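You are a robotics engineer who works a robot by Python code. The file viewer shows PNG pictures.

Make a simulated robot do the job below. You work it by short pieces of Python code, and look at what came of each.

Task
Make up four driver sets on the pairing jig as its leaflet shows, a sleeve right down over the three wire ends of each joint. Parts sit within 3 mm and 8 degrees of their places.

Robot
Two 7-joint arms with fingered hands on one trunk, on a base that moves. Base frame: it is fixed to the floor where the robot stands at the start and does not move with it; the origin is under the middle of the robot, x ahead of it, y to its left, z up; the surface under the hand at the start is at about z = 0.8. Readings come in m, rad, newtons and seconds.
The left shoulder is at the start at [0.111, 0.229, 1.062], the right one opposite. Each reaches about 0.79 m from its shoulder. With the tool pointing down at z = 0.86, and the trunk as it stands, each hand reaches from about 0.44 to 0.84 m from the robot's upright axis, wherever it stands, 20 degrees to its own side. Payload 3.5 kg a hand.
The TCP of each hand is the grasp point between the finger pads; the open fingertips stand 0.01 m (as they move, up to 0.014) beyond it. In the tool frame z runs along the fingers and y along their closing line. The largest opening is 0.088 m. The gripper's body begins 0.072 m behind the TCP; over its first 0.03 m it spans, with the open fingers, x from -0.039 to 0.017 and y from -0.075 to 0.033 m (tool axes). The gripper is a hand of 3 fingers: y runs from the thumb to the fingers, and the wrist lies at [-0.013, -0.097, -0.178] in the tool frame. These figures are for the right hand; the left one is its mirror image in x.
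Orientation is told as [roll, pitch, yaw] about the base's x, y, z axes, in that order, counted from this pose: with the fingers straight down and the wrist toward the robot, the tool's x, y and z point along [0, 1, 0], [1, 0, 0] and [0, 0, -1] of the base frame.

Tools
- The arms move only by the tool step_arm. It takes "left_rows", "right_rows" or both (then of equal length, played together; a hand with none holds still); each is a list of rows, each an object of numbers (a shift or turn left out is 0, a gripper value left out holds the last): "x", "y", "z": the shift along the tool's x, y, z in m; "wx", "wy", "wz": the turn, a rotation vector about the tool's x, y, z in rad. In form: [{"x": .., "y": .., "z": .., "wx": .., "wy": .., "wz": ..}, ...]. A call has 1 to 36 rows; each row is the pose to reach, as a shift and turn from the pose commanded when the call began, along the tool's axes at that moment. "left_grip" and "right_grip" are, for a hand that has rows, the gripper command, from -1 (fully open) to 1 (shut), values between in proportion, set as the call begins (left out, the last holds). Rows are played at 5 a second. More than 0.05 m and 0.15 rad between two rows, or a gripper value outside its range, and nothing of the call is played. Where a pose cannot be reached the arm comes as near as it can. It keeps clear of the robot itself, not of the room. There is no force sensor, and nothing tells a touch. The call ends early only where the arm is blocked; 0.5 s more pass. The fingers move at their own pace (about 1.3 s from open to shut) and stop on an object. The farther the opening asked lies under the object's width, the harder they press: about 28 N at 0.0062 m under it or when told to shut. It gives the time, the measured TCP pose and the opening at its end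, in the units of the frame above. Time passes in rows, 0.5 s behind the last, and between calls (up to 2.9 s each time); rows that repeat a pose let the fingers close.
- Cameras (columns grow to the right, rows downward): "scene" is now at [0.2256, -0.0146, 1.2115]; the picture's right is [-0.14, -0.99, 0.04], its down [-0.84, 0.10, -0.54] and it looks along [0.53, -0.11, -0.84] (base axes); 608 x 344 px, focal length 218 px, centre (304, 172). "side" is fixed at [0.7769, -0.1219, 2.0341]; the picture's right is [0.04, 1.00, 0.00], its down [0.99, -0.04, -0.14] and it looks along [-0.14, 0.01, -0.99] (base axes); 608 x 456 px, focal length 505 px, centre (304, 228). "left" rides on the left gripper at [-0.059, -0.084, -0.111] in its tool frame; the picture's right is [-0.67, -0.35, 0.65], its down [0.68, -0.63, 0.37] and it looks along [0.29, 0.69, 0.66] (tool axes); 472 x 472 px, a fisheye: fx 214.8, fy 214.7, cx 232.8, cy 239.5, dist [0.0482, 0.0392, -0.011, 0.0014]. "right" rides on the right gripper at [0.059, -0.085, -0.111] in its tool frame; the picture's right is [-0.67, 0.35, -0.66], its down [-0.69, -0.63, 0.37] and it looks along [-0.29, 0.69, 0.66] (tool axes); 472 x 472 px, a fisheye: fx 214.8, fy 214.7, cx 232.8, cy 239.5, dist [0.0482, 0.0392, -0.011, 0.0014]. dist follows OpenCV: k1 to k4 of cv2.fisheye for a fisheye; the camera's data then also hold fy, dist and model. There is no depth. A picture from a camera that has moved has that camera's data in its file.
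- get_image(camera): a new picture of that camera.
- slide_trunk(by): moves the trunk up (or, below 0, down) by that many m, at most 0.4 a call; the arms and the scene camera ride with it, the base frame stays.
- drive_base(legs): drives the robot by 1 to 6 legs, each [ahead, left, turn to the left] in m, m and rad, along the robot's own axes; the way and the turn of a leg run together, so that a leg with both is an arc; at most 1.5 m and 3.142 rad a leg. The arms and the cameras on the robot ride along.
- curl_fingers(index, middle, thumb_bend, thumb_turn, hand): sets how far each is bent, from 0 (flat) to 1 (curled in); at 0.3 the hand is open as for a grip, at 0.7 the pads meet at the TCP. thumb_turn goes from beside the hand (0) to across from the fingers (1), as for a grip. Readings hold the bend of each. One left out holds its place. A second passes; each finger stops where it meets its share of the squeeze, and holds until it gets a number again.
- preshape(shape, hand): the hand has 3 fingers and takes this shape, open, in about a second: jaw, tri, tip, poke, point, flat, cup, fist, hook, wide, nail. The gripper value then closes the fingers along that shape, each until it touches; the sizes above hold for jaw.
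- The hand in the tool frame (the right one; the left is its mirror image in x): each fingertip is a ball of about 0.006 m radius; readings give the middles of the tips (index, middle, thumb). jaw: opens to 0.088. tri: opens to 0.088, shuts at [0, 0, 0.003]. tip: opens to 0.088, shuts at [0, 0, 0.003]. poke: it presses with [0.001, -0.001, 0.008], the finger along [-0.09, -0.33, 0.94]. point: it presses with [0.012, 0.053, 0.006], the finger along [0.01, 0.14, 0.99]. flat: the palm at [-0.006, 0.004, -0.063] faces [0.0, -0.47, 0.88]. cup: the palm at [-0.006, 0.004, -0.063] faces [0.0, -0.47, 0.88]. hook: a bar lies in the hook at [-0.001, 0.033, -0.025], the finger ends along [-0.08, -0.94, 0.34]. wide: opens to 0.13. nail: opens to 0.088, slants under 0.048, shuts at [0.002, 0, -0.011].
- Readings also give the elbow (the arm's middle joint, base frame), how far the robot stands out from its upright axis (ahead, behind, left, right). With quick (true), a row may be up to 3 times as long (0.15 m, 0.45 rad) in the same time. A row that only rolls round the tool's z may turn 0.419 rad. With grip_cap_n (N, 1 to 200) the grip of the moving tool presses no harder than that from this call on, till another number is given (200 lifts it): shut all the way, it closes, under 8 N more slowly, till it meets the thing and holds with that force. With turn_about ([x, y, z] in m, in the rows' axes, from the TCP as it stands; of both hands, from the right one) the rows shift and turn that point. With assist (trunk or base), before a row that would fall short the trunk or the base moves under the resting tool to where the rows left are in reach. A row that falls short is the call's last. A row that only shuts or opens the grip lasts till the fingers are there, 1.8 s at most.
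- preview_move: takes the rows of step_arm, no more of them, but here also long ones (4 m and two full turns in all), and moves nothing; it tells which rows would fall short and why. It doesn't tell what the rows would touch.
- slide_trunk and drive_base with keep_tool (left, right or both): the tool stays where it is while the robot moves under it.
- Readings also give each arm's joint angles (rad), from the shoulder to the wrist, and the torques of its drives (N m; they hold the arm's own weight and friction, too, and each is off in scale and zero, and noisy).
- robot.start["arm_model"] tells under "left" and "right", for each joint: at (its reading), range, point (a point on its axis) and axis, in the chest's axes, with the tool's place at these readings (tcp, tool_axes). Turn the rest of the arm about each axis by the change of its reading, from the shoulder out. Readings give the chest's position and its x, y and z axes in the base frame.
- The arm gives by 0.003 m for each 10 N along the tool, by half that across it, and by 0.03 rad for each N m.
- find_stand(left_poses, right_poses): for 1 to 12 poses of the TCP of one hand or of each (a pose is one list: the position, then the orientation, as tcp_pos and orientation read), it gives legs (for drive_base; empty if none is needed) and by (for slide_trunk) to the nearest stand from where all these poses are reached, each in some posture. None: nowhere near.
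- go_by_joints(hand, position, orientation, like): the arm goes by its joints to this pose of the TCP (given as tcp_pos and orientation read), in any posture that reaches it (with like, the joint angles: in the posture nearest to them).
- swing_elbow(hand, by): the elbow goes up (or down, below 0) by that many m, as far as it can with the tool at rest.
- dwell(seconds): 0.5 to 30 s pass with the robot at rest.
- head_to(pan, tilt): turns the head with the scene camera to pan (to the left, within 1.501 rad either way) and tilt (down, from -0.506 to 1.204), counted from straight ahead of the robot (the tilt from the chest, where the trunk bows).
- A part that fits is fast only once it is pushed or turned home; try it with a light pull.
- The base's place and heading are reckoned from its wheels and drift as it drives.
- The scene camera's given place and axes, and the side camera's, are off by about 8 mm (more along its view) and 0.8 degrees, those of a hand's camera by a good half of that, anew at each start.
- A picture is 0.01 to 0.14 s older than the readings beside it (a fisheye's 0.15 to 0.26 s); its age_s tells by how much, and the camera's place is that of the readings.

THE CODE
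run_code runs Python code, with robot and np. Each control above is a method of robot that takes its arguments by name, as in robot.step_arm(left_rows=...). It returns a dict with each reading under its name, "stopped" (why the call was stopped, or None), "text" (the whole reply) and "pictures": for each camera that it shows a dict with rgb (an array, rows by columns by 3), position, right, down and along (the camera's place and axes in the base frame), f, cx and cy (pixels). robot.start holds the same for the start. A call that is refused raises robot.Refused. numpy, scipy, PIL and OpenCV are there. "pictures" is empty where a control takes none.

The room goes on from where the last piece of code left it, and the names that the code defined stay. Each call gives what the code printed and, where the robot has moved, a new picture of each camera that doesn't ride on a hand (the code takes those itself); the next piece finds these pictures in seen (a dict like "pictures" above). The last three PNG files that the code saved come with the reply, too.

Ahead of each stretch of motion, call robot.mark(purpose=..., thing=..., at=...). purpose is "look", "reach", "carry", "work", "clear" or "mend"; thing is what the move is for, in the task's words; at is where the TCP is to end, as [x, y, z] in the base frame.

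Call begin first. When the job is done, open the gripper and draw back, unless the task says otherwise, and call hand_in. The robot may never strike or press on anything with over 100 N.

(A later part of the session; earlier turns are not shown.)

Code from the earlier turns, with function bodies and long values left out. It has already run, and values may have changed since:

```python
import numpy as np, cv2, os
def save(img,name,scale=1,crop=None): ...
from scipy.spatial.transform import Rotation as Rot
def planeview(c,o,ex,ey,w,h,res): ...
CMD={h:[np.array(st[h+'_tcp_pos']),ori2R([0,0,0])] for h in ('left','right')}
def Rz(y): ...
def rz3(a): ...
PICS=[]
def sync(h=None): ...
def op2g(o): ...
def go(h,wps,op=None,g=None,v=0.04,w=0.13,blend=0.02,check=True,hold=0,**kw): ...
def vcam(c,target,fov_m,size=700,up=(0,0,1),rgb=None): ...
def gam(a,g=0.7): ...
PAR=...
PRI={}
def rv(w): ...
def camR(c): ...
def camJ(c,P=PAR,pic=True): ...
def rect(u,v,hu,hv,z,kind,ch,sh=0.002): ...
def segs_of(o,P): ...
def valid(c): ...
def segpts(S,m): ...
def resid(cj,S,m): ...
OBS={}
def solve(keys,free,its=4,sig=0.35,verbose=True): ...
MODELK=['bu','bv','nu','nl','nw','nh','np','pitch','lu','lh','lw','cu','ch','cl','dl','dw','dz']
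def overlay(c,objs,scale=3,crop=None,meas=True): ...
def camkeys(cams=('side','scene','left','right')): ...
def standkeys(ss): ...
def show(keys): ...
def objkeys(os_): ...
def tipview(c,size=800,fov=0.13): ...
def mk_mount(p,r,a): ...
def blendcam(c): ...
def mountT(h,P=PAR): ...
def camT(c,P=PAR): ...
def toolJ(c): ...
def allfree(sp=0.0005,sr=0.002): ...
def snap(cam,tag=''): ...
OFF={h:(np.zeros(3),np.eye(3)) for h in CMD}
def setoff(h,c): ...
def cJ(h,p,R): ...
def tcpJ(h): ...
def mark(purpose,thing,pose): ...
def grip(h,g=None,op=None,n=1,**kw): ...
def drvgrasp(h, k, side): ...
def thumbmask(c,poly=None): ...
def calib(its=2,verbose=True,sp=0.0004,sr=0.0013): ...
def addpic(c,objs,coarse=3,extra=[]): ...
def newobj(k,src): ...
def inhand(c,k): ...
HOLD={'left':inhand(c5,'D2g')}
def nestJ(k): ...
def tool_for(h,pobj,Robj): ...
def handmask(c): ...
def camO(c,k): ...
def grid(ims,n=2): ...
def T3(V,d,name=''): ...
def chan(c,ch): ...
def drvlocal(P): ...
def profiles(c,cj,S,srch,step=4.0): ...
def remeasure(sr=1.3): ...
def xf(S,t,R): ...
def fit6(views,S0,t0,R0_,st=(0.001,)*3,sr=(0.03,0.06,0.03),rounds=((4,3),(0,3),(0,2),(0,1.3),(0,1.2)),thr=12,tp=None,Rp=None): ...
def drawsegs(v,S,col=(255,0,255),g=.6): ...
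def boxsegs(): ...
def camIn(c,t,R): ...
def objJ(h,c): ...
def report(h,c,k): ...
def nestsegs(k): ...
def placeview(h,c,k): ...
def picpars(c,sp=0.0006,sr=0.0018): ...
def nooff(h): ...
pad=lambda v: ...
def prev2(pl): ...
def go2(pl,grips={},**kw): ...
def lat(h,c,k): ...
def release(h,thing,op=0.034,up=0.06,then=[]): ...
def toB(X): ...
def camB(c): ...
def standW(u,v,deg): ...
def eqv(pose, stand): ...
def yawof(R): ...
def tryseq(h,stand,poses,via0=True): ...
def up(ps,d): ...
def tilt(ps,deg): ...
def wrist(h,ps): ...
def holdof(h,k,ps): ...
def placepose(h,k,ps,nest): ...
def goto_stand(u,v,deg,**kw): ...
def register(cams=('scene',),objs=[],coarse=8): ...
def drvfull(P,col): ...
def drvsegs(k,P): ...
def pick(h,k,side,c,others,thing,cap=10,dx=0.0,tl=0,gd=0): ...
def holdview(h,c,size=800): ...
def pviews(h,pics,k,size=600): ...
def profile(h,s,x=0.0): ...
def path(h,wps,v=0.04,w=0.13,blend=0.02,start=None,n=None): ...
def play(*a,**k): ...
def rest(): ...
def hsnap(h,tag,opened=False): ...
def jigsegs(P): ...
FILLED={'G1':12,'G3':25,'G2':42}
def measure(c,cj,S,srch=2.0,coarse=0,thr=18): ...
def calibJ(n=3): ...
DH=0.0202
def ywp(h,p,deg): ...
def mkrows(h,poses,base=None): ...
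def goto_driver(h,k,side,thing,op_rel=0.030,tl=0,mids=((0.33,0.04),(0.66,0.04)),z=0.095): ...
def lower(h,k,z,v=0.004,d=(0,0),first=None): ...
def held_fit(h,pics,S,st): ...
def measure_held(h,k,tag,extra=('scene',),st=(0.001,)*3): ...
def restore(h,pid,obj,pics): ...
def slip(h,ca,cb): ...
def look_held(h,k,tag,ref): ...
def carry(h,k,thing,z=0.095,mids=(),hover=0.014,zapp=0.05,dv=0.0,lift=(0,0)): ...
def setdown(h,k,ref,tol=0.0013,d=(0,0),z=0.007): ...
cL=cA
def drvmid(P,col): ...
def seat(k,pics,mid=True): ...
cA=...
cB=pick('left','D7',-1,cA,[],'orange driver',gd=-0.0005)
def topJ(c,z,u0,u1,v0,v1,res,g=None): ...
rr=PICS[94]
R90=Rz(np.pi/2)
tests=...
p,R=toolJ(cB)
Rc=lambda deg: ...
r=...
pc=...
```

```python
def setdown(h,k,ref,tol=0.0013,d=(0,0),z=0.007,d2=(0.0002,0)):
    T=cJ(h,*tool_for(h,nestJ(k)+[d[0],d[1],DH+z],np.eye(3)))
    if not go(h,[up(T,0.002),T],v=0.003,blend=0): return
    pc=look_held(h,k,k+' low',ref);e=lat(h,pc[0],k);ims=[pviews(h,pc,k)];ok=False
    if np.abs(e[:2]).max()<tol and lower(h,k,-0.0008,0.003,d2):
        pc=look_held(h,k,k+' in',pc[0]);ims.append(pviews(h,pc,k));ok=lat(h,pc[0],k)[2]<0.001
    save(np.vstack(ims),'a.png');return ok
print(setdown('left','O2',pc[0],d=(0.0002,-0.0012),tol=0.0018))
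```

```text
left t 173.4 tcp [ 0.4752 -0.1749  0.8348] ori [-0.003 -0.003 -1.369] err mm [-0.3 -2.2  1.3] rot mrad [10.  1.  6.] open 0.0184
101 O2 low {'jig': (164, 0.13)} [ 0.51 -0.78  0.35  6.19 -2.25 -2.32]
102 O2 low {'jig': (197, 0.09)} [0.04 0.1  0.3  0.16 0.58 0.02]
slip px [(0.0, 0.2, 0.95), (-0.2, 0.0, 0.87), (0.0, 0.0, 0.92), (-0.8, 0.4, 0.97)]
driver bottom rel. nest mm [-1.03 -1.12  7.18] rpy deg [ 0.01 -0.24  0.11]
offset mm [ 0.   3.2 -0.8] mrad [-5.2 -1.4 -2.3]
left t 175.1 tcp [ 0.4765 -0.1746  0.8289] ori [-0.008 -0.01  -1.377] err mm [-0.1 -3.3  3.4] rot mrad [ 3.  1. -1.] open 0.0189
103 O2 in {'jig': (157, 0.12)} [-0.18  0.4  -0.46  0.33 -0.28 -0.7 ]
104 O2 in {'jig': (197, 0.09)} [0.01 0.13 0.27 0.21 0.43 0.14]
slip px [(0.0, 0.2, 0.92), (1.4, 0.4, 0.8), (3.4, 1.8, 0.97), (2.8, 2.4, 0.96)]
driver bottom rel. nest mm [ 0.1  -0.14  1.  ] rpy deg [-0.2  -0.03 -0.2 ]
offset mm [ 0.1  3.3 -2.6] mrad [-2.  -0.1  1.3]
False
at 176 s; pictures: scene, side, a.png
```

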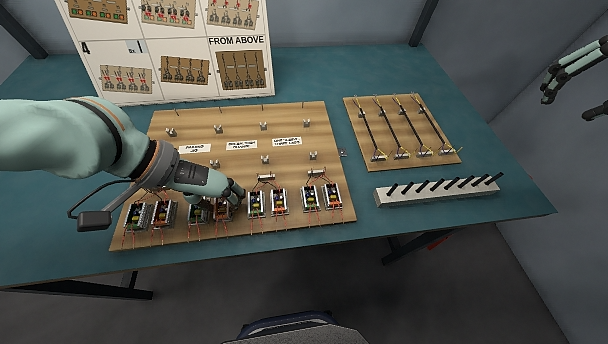

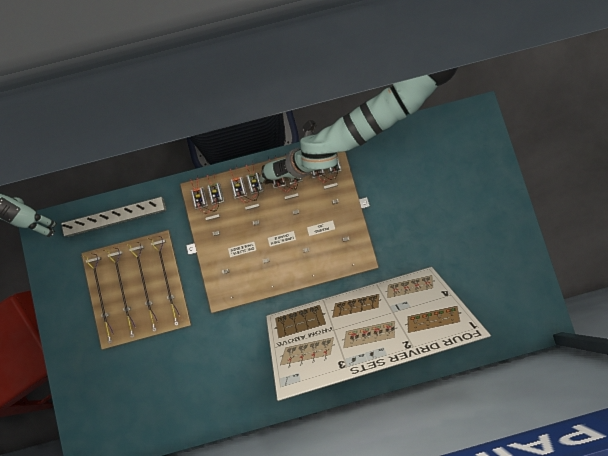

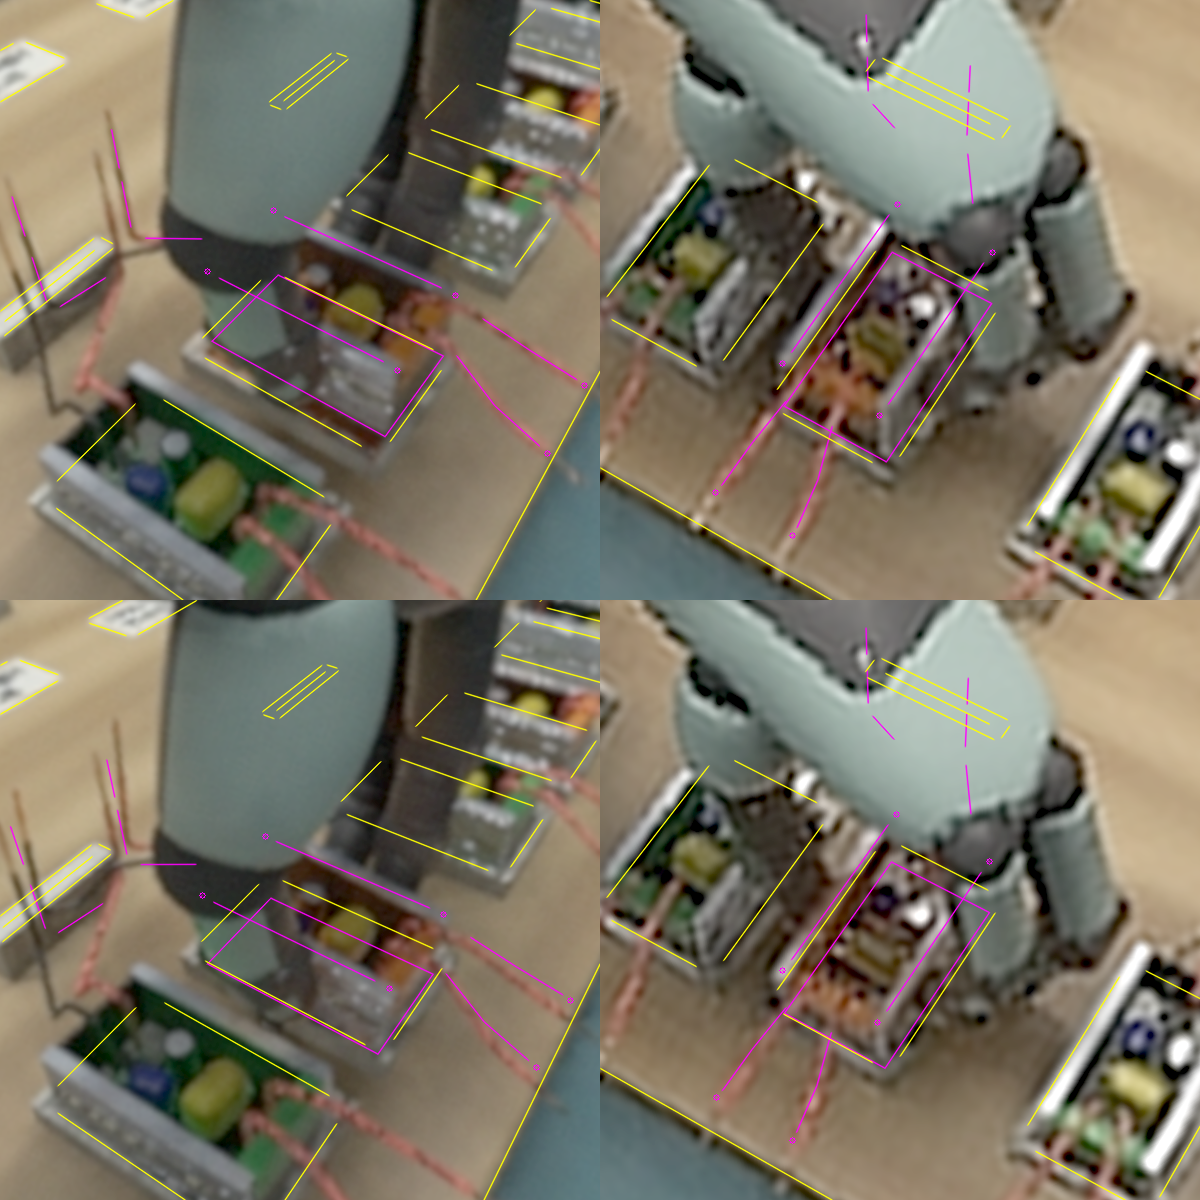

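```python
pc=[PICS[103],PICS[104]];Hs=HOLD['left']
def corners(h,c,k):
    p,R=objJ(h,c);print('bottom corners FL FR NR NL',np.round([(p+R@np.array([x*0.021,y*0.012,-DH])-nestJ(k))*1000 for x,y in[(1,1),(1,-1),(-1,-1),(-1,1)]],1).tolist())
HOLD['left']=(Hs[0],Hs[1]@rv([0,-0.06,0]));held_fit('left',pc,drvmid(PAR,'O'),(0.0007,)*3);report('left',pc[0],'O2');corners('left',pc[0],'O2')
save(pviews('left',pc,'O2',800),'a.png')
```

```text
fit6 n 30 med 0.13 dx [ -1.26  -0.19   0.37   0.18 -37.82  -2.38] sig [ 0.17  0.42  0.5   9.65 13.75  9.99]
fit6 n 46 med 0.13 dx [ -1.33   0.12   0.69   0.69 -45.58   4.45] sig [0.15 0.18 0.26 9.21 9.55 6.2 ]
driver bottom rel. nest mm [0.86 0.   1.73] rpy deg [-0.18 -6.08  0.07]
bottom corners FL FR NR NL [[21.7, 12.0, 3.9], [21.8, -12.0, 4.0], [-20.0, -12.0, -0.5], [-20.0, 12.0, -0.5]]
at 176 s; pictures: a.png
```

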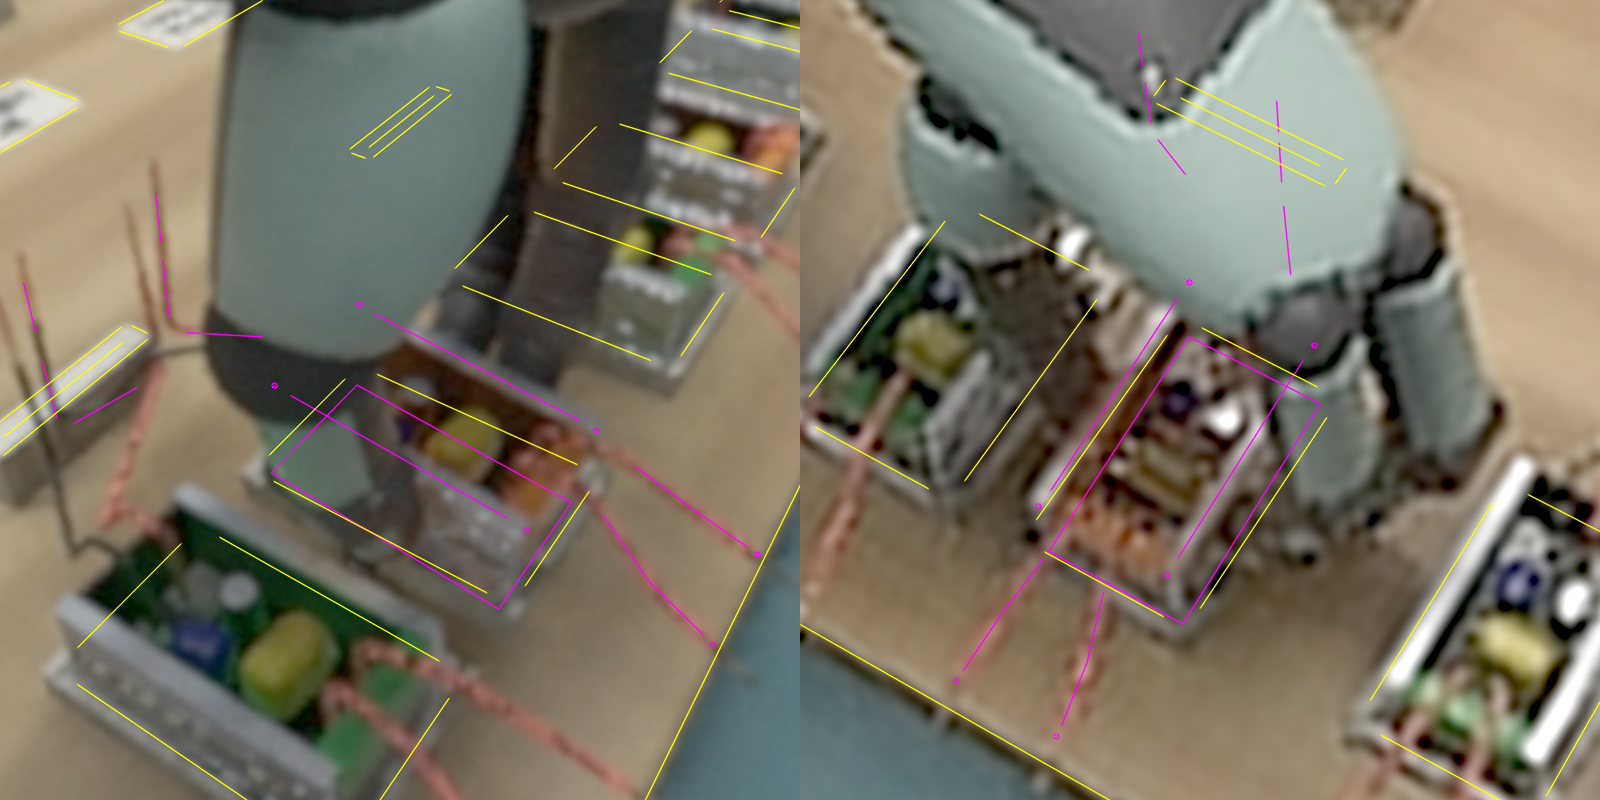

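```python
c=PICS[103];po,Ro=objJ('left',c)
OFF['left']=(np.array([0.0001,0.0032,-0.0009]),OFF['left'][1])
w1=cJ('left',*tool_for('left',po+[-0.0008,0,0.0006],Ro))
w2=cJ('left',*tool_for('left',nestJ('O2')+[-0.0001,0,DH+0.0012],np.eye(3)))
w3=cJ('left',*tool_for('left',nestJ('O2')+[-0.0001,0,DH-0.0008],np.eye(3)))
mark('mend','orange driver',w3)
go2({'left':path('left',[w1],v=0.002)+path('left',[w2,w3],v=0.002,w=0.04,blend=0,start=w1)})
pc=look_held('left','O2','O2 in2',c);held_fit('left',pc,drvmid(PAR,'O'),(0.0007,)*3);report('left',pc[0],'O2');corners('left',pc[0],'O2');save(pviews('left',pc,'O2',800),'a.png')
```

```text
left t 177.4 tcp [ 0.477  -0.1741  0.8287] ori [-0.112 -0.015 -1.377] err mm [-0.3 -2.8  3.9] rot mrad [-2. -2. -1.] open 0.0201
105 O2 in2 {'jig': (144, 0.15)} [-0.2  -0.17 -0.65  1.34 -0.36 -0.83]
106 O2 in2 {'jig': (195, 0.08)} [-0.01  0.16  0.23  0.11  0.42  0.06]
slip px [(0.0, 1.2, 0.95), (-0.6, 0.8, 0.92), (-1.2, 1.0, 0.97), (-1.2, 0.6, 0.98)]
driver bottom rel. nest mm [-0.1  -0.78  1.43] rpy deg [-0.25 -0.09  0.05]
offset mm [-0.   3.9 -3.1] mrad [1.9 2.3 0.4]
fit6 n 35 med 0.17 dx [ 0.68  0.91  0.13 -0.4  24.75 -2.09] sig [ 0.16  0.36  0.37  8.46 12.18 10.33]
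fit6 n 54 med 0.13 dx [ 0.68  0.79 -0.01 -1.94 17.9   2.8 ] sig [0.15 0.17 0.18 7.86 7.07 5.97]
driver bottom rel. nest mm [ 0.21 -0.03  1.43] rpy deg [-0.36  0.94  0.2 ]
bottom corners FL FR NR NL [[21.2, 12.0, 1.0], [21.2, -12.0, 1.2], [-20.7, -12.1, 1.8], [-20.8, 11.9, 1.7]]
at 178 s; pictures: scene, side, a.png
```

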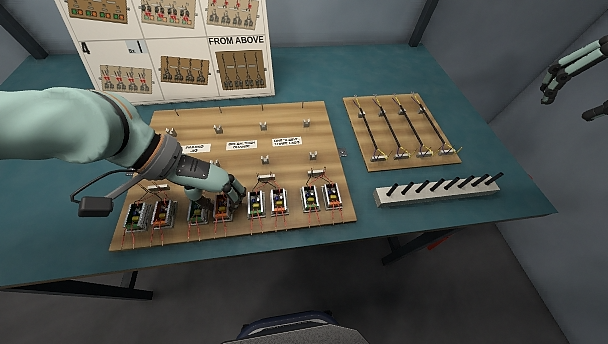

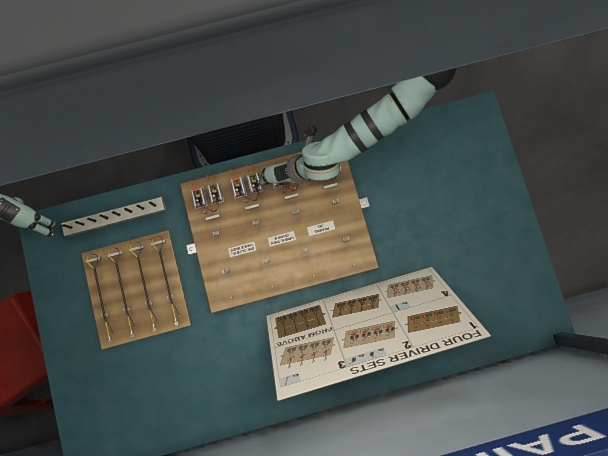

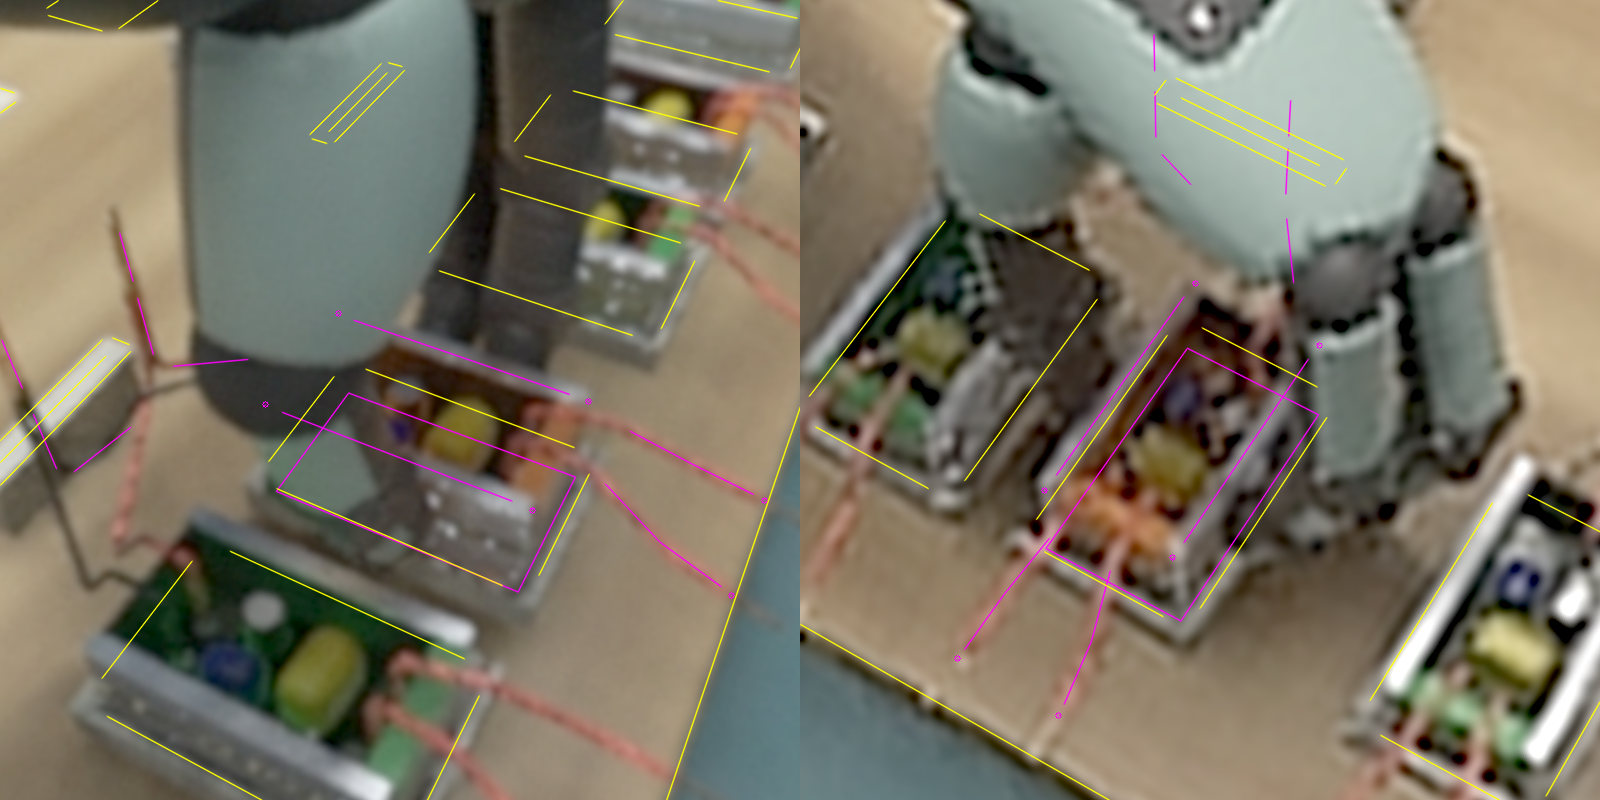

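```python
p0,R0_=CMD['left'];st0=(p0+[0,0,0.0025],R0_)
mark('clear','orange driver',p0+[0,0,0.06])
r=go2({'left':[st0]*3+path('left',[(p0+[0,0,0.065],R0_)],v=0.016,start=st0)},{'left':op2g(0.029)})
c=hsnap('left','O2 done');addpic(c,['jig'],3);s=snap('scene','O2 done');addpic(s,['jig'],2)
a=seat('O2',[c,s]);b=seat('G2',[c,s]);cO2=c
save(np.hstack([drawsegs(vcam(camJ(x),[-0.1,0.045,0.02],0.14,800),xf(drvmid(PAR,'O'),*a)+xf(drvmid(PAR,'G'),*b)) for x in (c,s)]),'a.png')
if abs(a[0][2]-0.0205)<0.0008 and np.abs(Rot.from_matrix(a[1]).as_rotvec()).max()<0.025:
    nooff('left');nooff('right');Hv=cJ('right',[0.054,-0.294,0.05],R90);mark('reach','cord',cJ('right',[0.054,-0.294,0.011],R90))
    pl=path('left',[cJ('left',[-0.10,0.12,0.12],Rz(np.radians(-80))),cJ('left',[-0.02,0.36,0.12],Rz(np.radians(-45)))],blend=0.05)
    pr=path('right',[up(Hv,0.05),Hv],blend=0.04)
    if go2({'left':pl,'right':pr}):
        cR=hsnap('right','C1 hover');cLf=hsnap('left','parked');addpic(cR,['jig'],3);addpic(cLf,['jig'],3)
        save(overlay(cR,['jig'],2.6),'b.png');save(overlay(cLf,['jig'],2.2),'c.png')
```

```text
left t 179.9 tcp [ 0.476  -0.173   0.8894] ori [-0.115 -0.011 -1.377] err mm [-1.3 -1.7 -0.4] rot mrad [ 1.  1. -1.] open 0.0294
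107 O2 done {'jig': (170, 0.11)} [ 0.28  0.29 -0.33  1.07 -1.47  0.22]
108 O2 done {'jig': (191, 0.07)} [0.03 0.17 0.3  0.1  0.41 0.2 ]
fit6 n 61 med 0.05 dx [ 0.25  0.46 -0.55  7.63  1.77 -1.55] sig [ 0.19  0.14  0.25 11.45  8.75  5.07]
O2 top centre rel. nest mm [ 0.25  0.46 19.95] rpy deg [ 0.44  0.1  -0.09] black [-70.4  11.1] red [-70.6 -12.9]
fit6 n 76 med 0.11 dx [-0.19  0.5  -0.43  3.52 -4.11 -1.66] sig [ 0.15  0.08  0.25 12.75  7.86  2.43]
G2 top centre rel. nest mm [-0.19  0.5  20.07] rpy deg [ 0.2  -0.24 -0.1 ] black [-71.2  13.4] red [-71.1 -10.5]
left t 184.2 tcp [0.4983 0.1675 0.9324] ori [ 0.004  0.007 -0.569] err mm [-0.8 -2.9  1.9] rot mrad [ 7.  4. -1.] open 0.0294
right t 184.2 tcp [ 0.713  -0.4545  0.8622] ori [ 0.    -0.002  1.787] err mm [ 0.3 -2.3  1.7] rot mrad [ 2.  0. -2.] open 0.0334
109 C1 hover {'jig': (139, 0.12)} [ 0.29  0.52  1.1  -2.9  -0.32  1.01]
110 parked {'jig': (187, 0.08)} [-0.32 -0.07 -0.19  1.21  1.35  0.09]
at 185 s; pictures: scene, side, a.png, b.png, c.png
```

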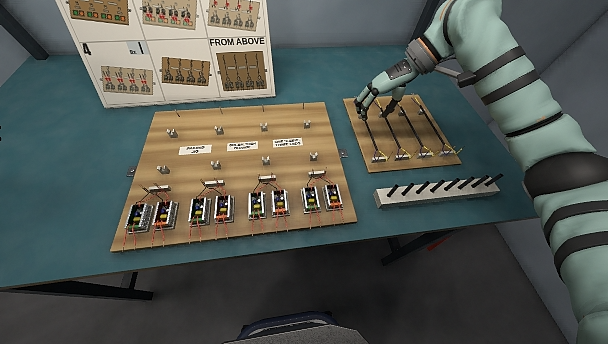

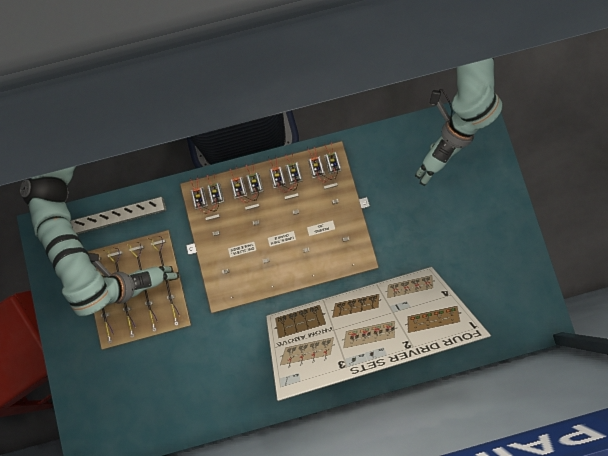

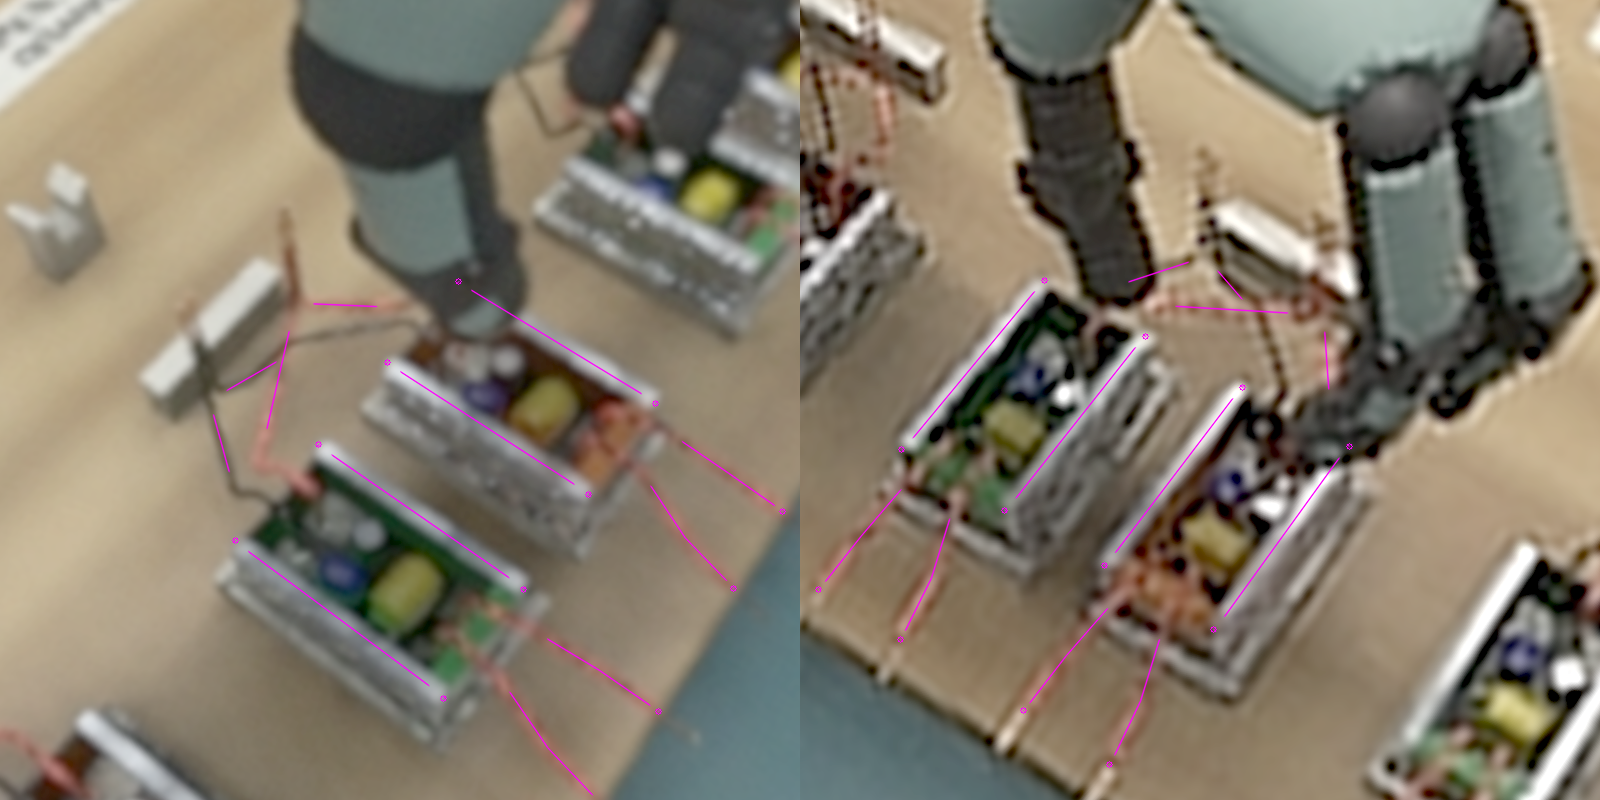

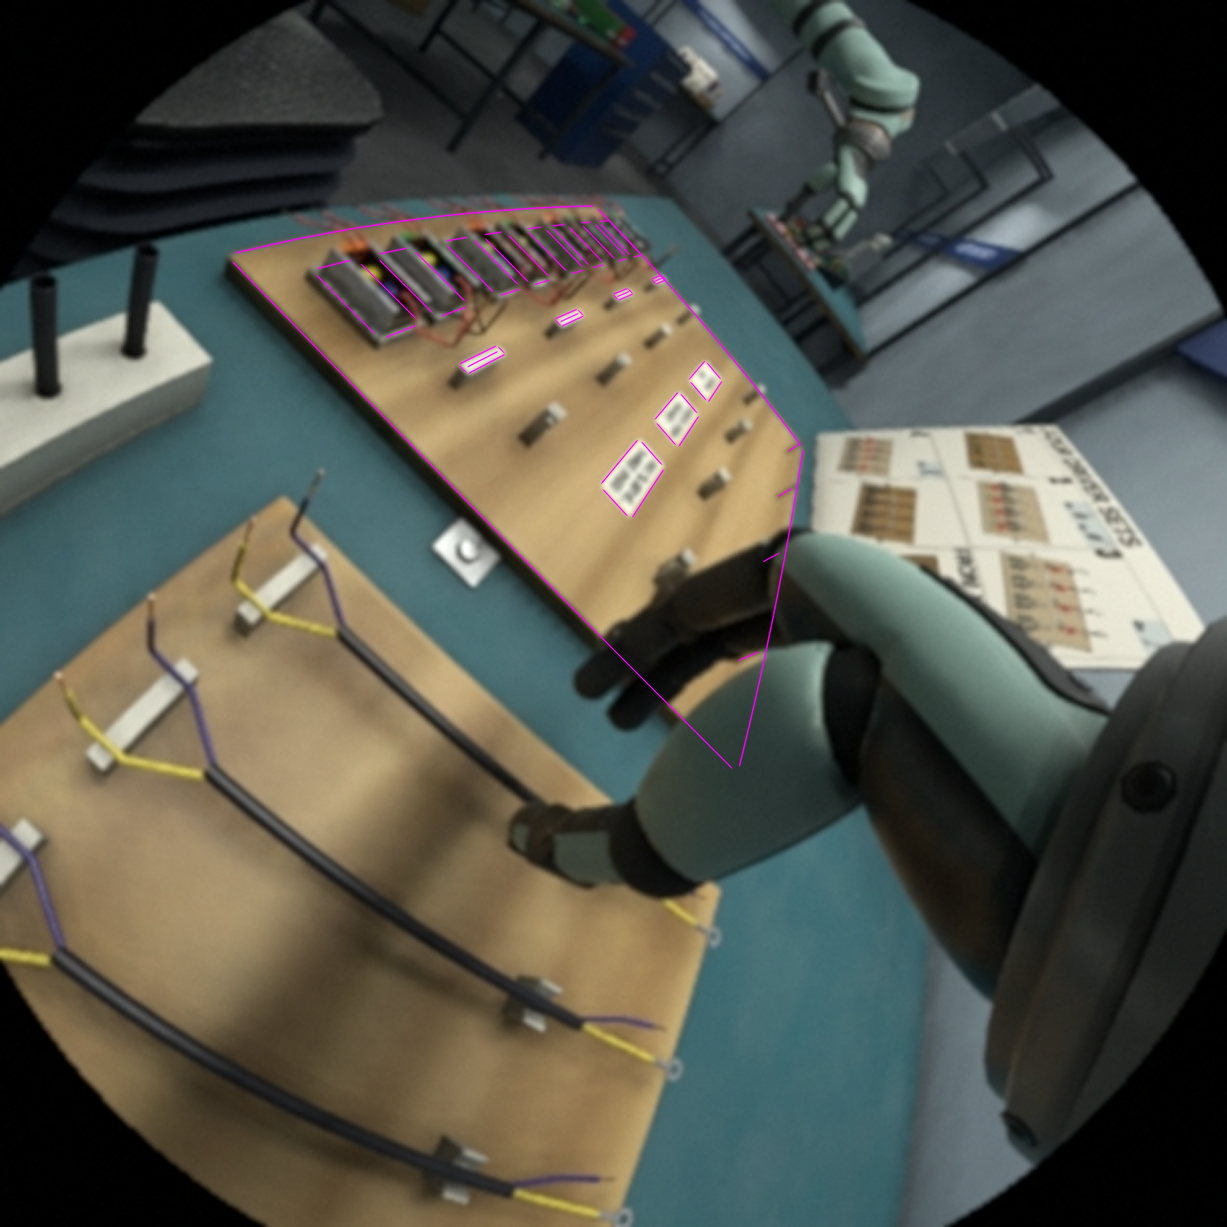

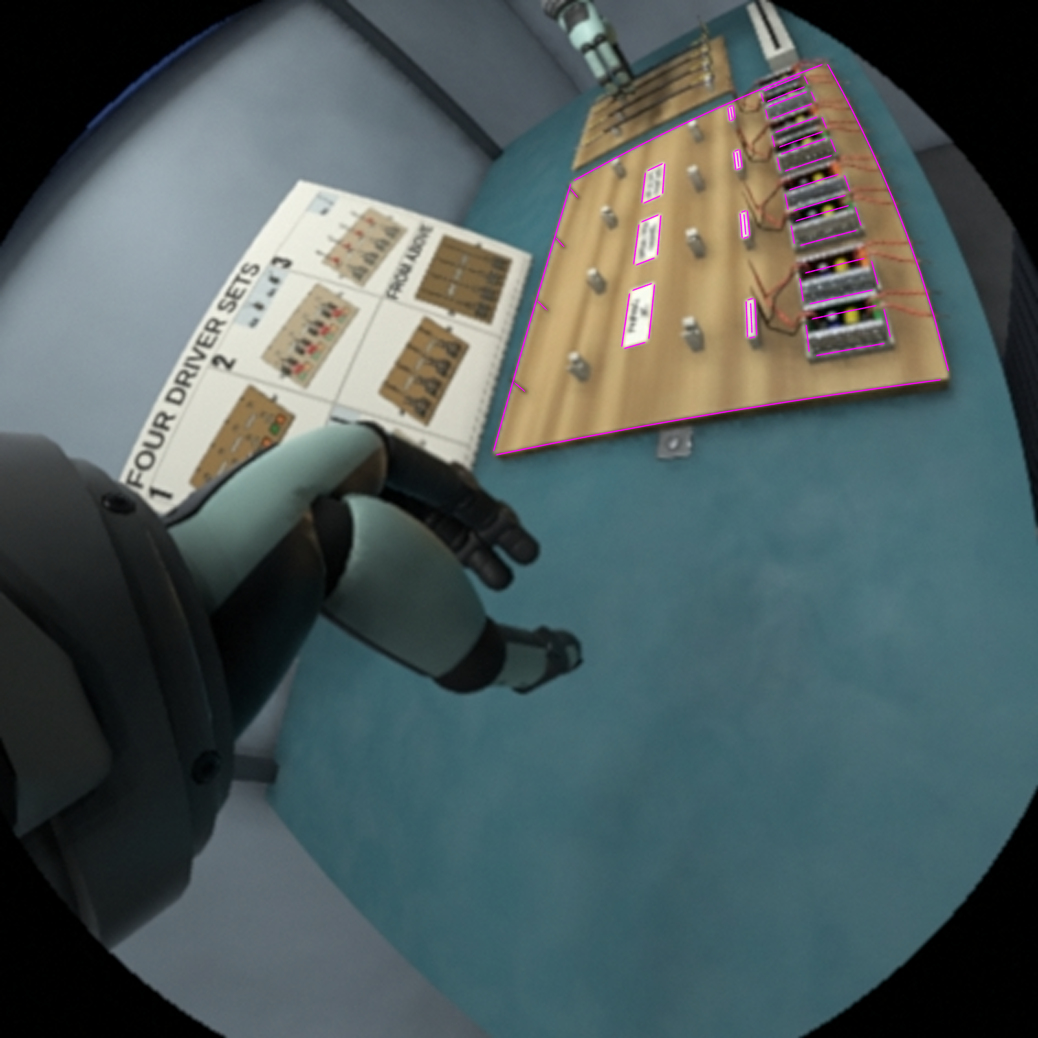

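```python
sS=snap('scene','C1 hover');addpic(sS,['jig'],2)
VC=[vcam(camJ(cR),t,f,600) for t,f in [([-0.032,-0.294,0.018],0.07),([-0.032,-0.348,0.018],0.07),([0.14,-0.348,0.008],0.09),([0.14,-0.402,0.008],0.09),([-0.125,-0.295,0.028],0.08)]]
VC.append(vcam(camJ(cL),[0.077,0.15,0.012],0.04,600))
save(grid([gam(v['rgb'],.65) for v in VC],3),'a.png')
VK=[vcam(camJ(PICS[i]),t,0.04,500) for i,t in [(8,[-0.019,0.15,0.012]),(12,[-0.019,0.15,0.012]),(50,[0.077,0.05,0.012]),(50,[-0.019,0.05,0.012]),(54,[-0.019,-0.15,0.012]),(107,[-0.019,0.05,0.012])]]
save(grid([gam(v['rgb'],.7) for v in VK],3),'b.png')
```

```text
111 C1 hover {'jig': (218, 0.08)} [-0.06  0.12  0.35 -0.14  0.46  0.69]
at 185 s; pictures: a.png, b.png
```

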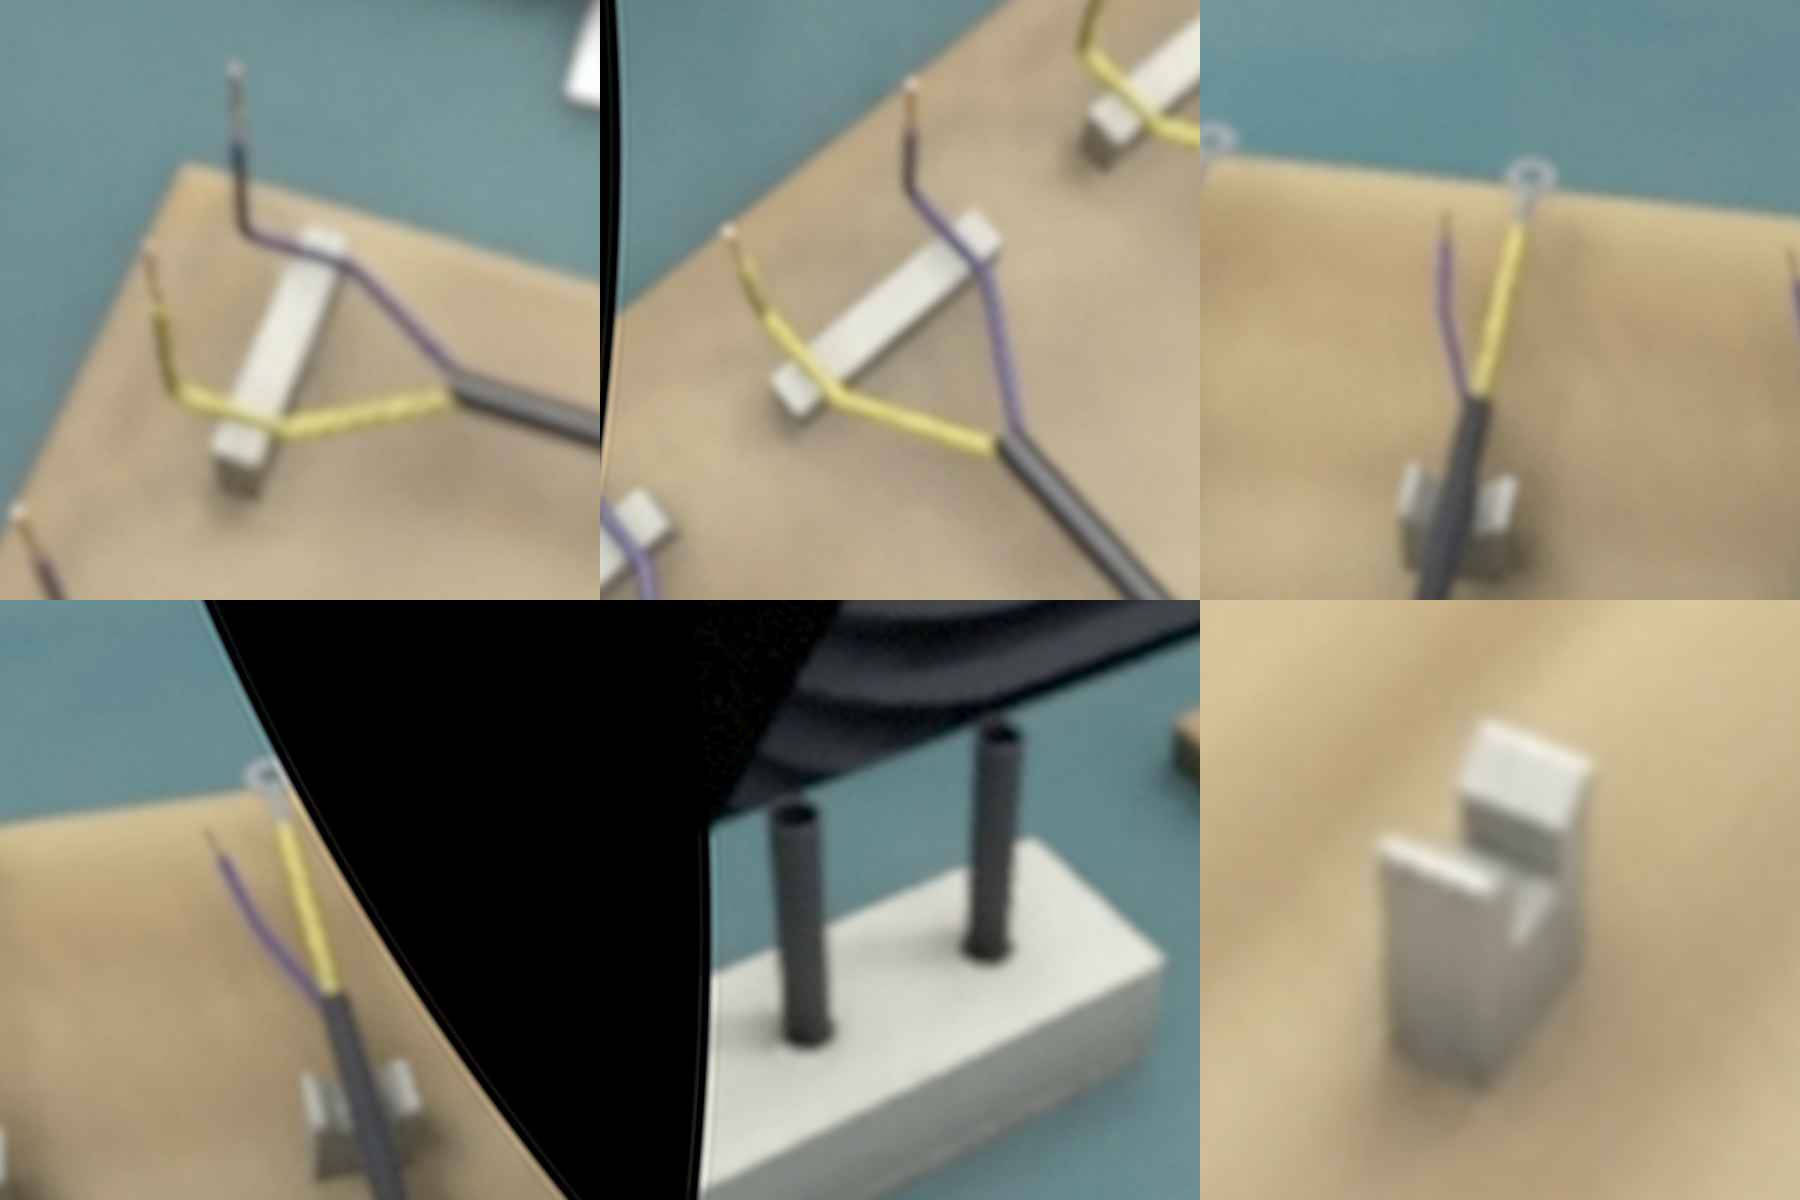

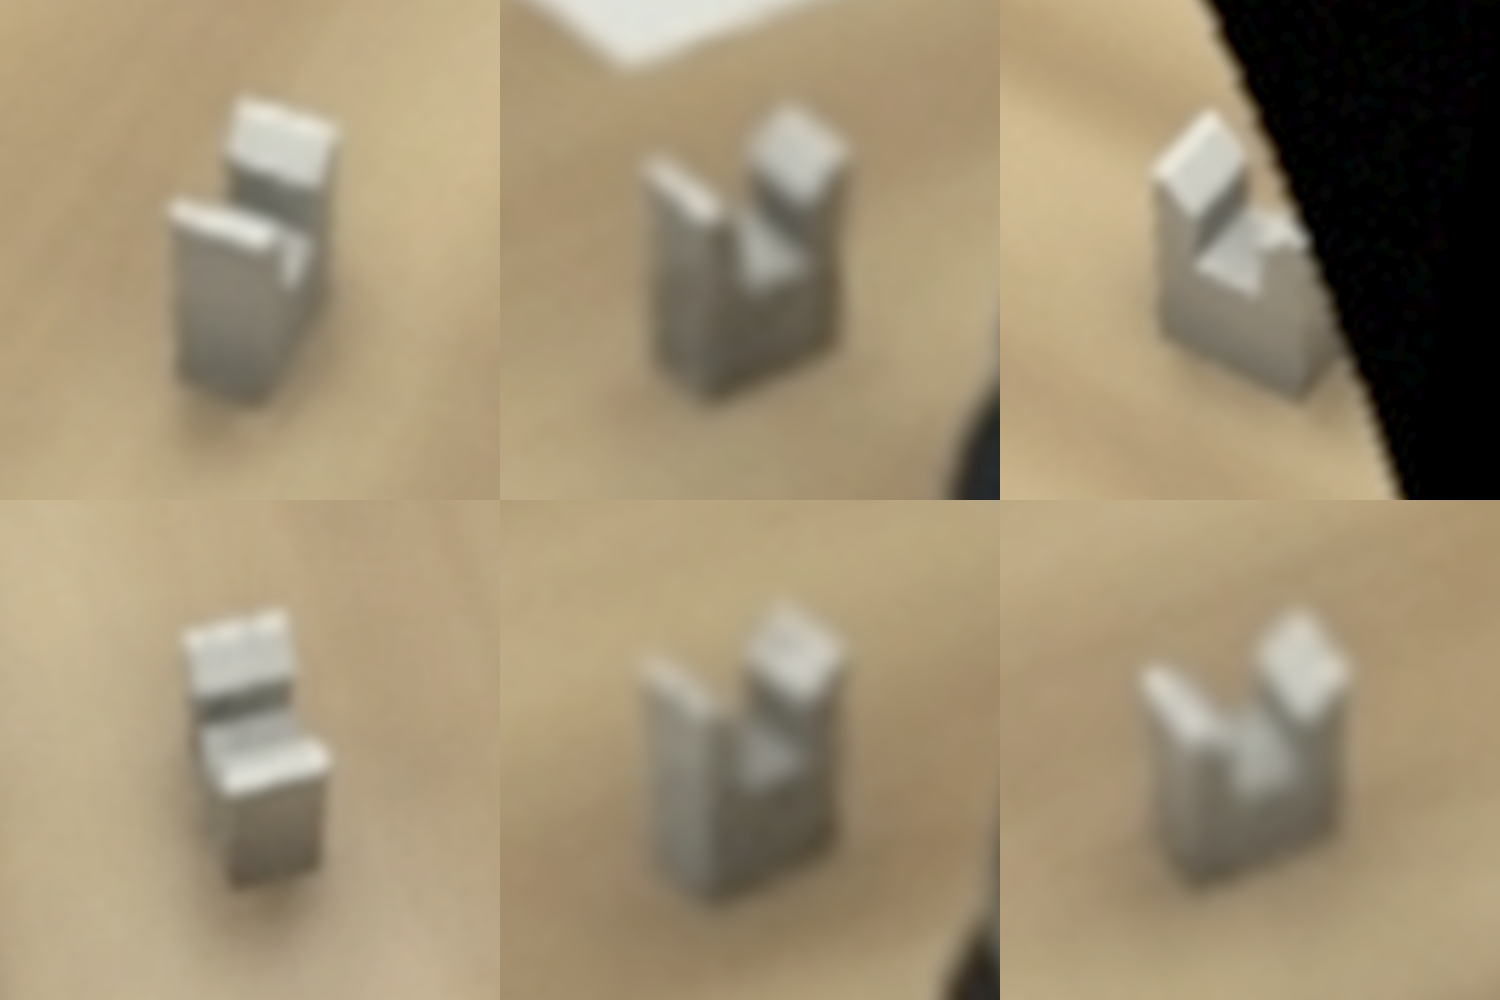

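```python
def shiftcam(v,d): return dict(v,position=v['position']+np.array(d))
o=np.array([0.054,-0.294,0.008])
W=[shiftcam(VC[0],-o),shiftcam(VC[1],-o+[0,0.054,0]),shiftcam(VC[2],-o+[0,0.054,0]),shiftcam(VC[3],-o+[0,0.108,0])]
T3(W,{0:(235,68),1:(311,85)},'pur top');T3(W,{0:(245,232),1:(310,187)},'pur foot');T3(W,{0:(345,263),1:(383,268)},'pur bend');T3(W,{0:(458,375),1:(417,428)},'pur root')
T3(W,{0:(149,244),1:(130,233)},'yel top');T3(W,{0:(178,393),1:(168,316)},'yel foot');T3(W,{0:(285,431),1:(237,397)},'yel bend');T3(W,{0:(450,400),1:(395,447)},'yel root')
T3(W,{2:(330,177),3:(268,176)},'ring');T3(W,{2:(317,228),3:(285,225)},'yel far end');T3(W,{2:(277,400),3:(330,395)},'jacket far end');T3(W,{2:(245,240),3:(222,256)},'pur far end')
print('clip');K=[shiftcam(VK[0],[0,-0.15,0]),shiftcam(VK[1],[0,-0.15,0]),shiftcam(VK[3],[0,-0.05,0]),shiftcam(VK[4],[0,0.15,0]),shiftcam(VK[5],[0,-0.05,0])]
T3(K,{0:(338,130),1:(352,150),3:(348,155),4:(352,170)},'top near right');T3(K,{0:(318,190),1:(303,205),3:(305,205),4:(305,222)},'chamfer foot');T3(K,{0:(308,243),1:(305,262),3:(303,265),4:(300,277)},'floor right');T3(K,{0:(290,288),1:(255,295),3:(250,292),4:(243,300)},'floor left')
```

```text
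pur top [-97.5  11.5  34.1] [[0.0, 0.0], [-0.0, -0.0]]
pur foot [-98.1  12.3   0.6] [[-1.2, -0.6], [0.9, 1.1]]
pur bend [-84.2  12.2   0.6] [[0.6, 0.3], [-0.4, -0.5]]
pur root [-66.4   1.8   0.5] [[-0.3, -0.1], [0.2, 0.3]]
yel top [-97.4 -12.3  34.1] [[0.7, 0.4], [-0.5, -0.6]]
yel foot [-97.  -12.1   1.1] [[0.8, 0.3], [-0.5, -0.6]]
yel bend [-83.6 -12.2   0.4] [[-0.8, -0.3], [0.5, 0.6]]
yel root [-66.4  -1.8   0.5] [[-0.7, -0.2], [0.5, 0.5]]
ring [113.3  -0.3   1. ] [[0.1, -0.8], [0.1, 0.8]]
yel far end [99.4 -0.4  2.7] [[0.2, -1.4], [0.2, 1.4]]
jacket far end [65.9 -0.2  0.9] [[0.2, -1.8], [0.3, 1.8]]
pur far end [95.4 10.2  2.1] [[0.1, -0.7], [0.1, 0.7]]
clip
top near right [-23.1  -6.9  21.1] [[-4.9, -1.3], [-0.8, 0.9], [2.9, -6.7], [0.6, 8.8]]
chamfer foot [-23.4  -2.3  18.2] [[-4.6, 3.2], [4.3, -2.0], [2.8, -4.4], [-2.6, 4.6]]
floor right [-23.1  -2.3  12. ] [[0.6, 2.8], [-0.7, 2.0], [1.7, -2.2], [-0.2, -2.7]]
floor left [-23.6   3.   12. ] [[-2.9, 4.5], [-1.2, -3.7], [5.2, -2.2], [-0.2, 2.6]]
at 185 s; pictures: none, as the robot has not moved
```

```python
_chan2=chan
def chan(c,ch):
    if ch in(5,6):
        if ('_ch',ch) not in c:
            a=c['rgb'].astype(np.float32);c['_ch',ch]=(a[...,1]-a[...,2])*1.2 if ch==5 else (a[...,2]-0.5*a[...,0])*1.5
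        return c['_ch',ch]
    return _chan2(c,ch)
for k,v in dict(cz=8.5,Cux=-97.5,Cuy=12.1,Cbx=-84,Cry=1.6,Cjx=66,Crx=113.3,Cye=99.4,Cpx=95.4,Cpy=10.2,Cpz=1.0,Crz=0.0).items(): PAR[k]=v/1000;PRI[k]=(v/1000,0.001);MODELK.append(k)
def cordlocal(P,uprights=True):
    A=lambda *a:np.array(a,float);j=P['Cjx'];S=[(A(-j+.003,0,0),A(j-.003,0,0),'K',0)]
    for s,kd,ch in((1,'k',1),(-1,'w',5)):
        root=A(-j,s*P['Cry'],0);bend=A(P['Cbx'],s*P['Cuy'],0);foot=A(P['Cux'],s*P['Cuy'],0)
        S+=[(root+(bend-root)*0.2,root+(bend-root)*0.9,kd,ch),(bend+[-0.001,0,0],foot+[0.002,0,0],kd,ch)]
        if uprights: S+=[(foot+[0,0,0.003],foot+[0,0,0.019],kd,ch)]
    S+=[(A(j+.003,0,0),A(P['Cye']-.003,0,P['Crz']),'w',5),(A(P['Cye'],.0001,P['Crz']),A(P['Cye'],-.0001,P['Crz']),'e',5)]
    e=A(P['Cpx'],P['Cpy'],P['Cpz']);S+=[(e+A(-0.012,-0.003,0),e+A(-0.002,-0.0005,0),'k',1)]
    for a in np.arange(-2,3)*np.pi/3.2:
        cc=A(P['Crx'],0,P['Crz']);S.append((cc+0.003*A(np.cos(a-.3),np.sin(a-.3),0),cc+0.003*A(np.cos(a+.3),np.sin(a+.3),0),'w',6))
    return S
def cordsegs(k,P): return xf(cordlocal(P),np.array([P[k+'_0'],P[k+'_1'],P['cz']]),rz3(P[k+'_2']))
def segs_of(o,P): return jigsegs(P) if o=='jig' else cordsegs(o,P) if o[0]=='C' else drvsegs(o,P)
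CK=['C1','C2','C3','C4']
for i,k in enumerate(CK):
    for n,v in enumerate([0.054,-0.294-0.054*i,0]): PAR[f'{k}_{n}']=v;PRI[f'{k}_{n}']=(v,0.003 if n<2 else 0.02)
cp=[0,1,3,36,40,41,92,93,94,97,98,109]
for it in range(3):
    for pid in cp:
        for k in CK: c=PICS[pid];OBS[pid,k]=measure(c,camJ(c),cordsegs(k,PAR),2-0.35*it,0,14)
    stt=calib(2,False,0.0006,0.0018)
show(MODELK[-12:]+['pu']);[show(objkeys([k])) for k in CK]
print({k:(v[0],float(round(v[1],2))) for k,v in stt.items() if k[1][0]=='C' and k[0] in(0,94,109)})
save(overlay(cR,CK,4.5,(0,160,330,472)),'a.png')
VP=[vcam(camJ(PICS[i]),t,0.04,500) for i,t in [(8,[0.142,0.15,0.012]),(80,[0.142,0.15,0.012]),(38,[0.142,0.15,0.012]),(50,[0.142,0.15,0.012])]]
save(grid([drawsegs(v,[(np.array([PAR['pu'],0.15,z]),np.array([PAR['pu'],0.1501,z]),'x',0) for z in (0,0.014,0.02,0.025)],g=.8) for v in VP],4),'b.png')
```

```text
cz=8.43(0.17) Cux=-98.18(0.51) Cuy=11.88(0.09) Cbx=-83.73(0.60) Cry=1.35(0.60) Cjx=66.04(0.88) Crx=112.47(0.56) Cye=101.17(0.57) Cpx=95.19(0.97) Cpy=11.05(0.37) Cpz=0.16(0.41) Crz=1.03(0.29) pu=141.98(0.17)
C1_0=54.19(0.53) C1_1=-293.95(0.15) C1_2=-1.68(1.40)
C2_0=54.24(0.53) C2_1=-347.95(0.17) C2_2=-1.95(1.11)
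C3_0=53.99(0.56) C3_1=-401.99(0.21) C3_2=0.25(1.43)
C4_0=54.18(0.57) C4_1=-455.94(0.25) C4_2=1.63(2.33)
{(0, 'C1'): (27, 0.09), (0, 'C2'): (26, 0.08), (0, 'C3'): (25, 0.1), (0, 'C4'): (25, 0.1), (94, 'C2'): (9, 0.1), (94, 'C3'): (19, 0.13), (94, 'C4'): (23, 0.08), (109, 'C1'): (50, 0.2), (109, 'C2'): (76, 0.18), (109, 'C3'): (41, 0.15)}
at 185 s; pictures: a.png, b.png
```

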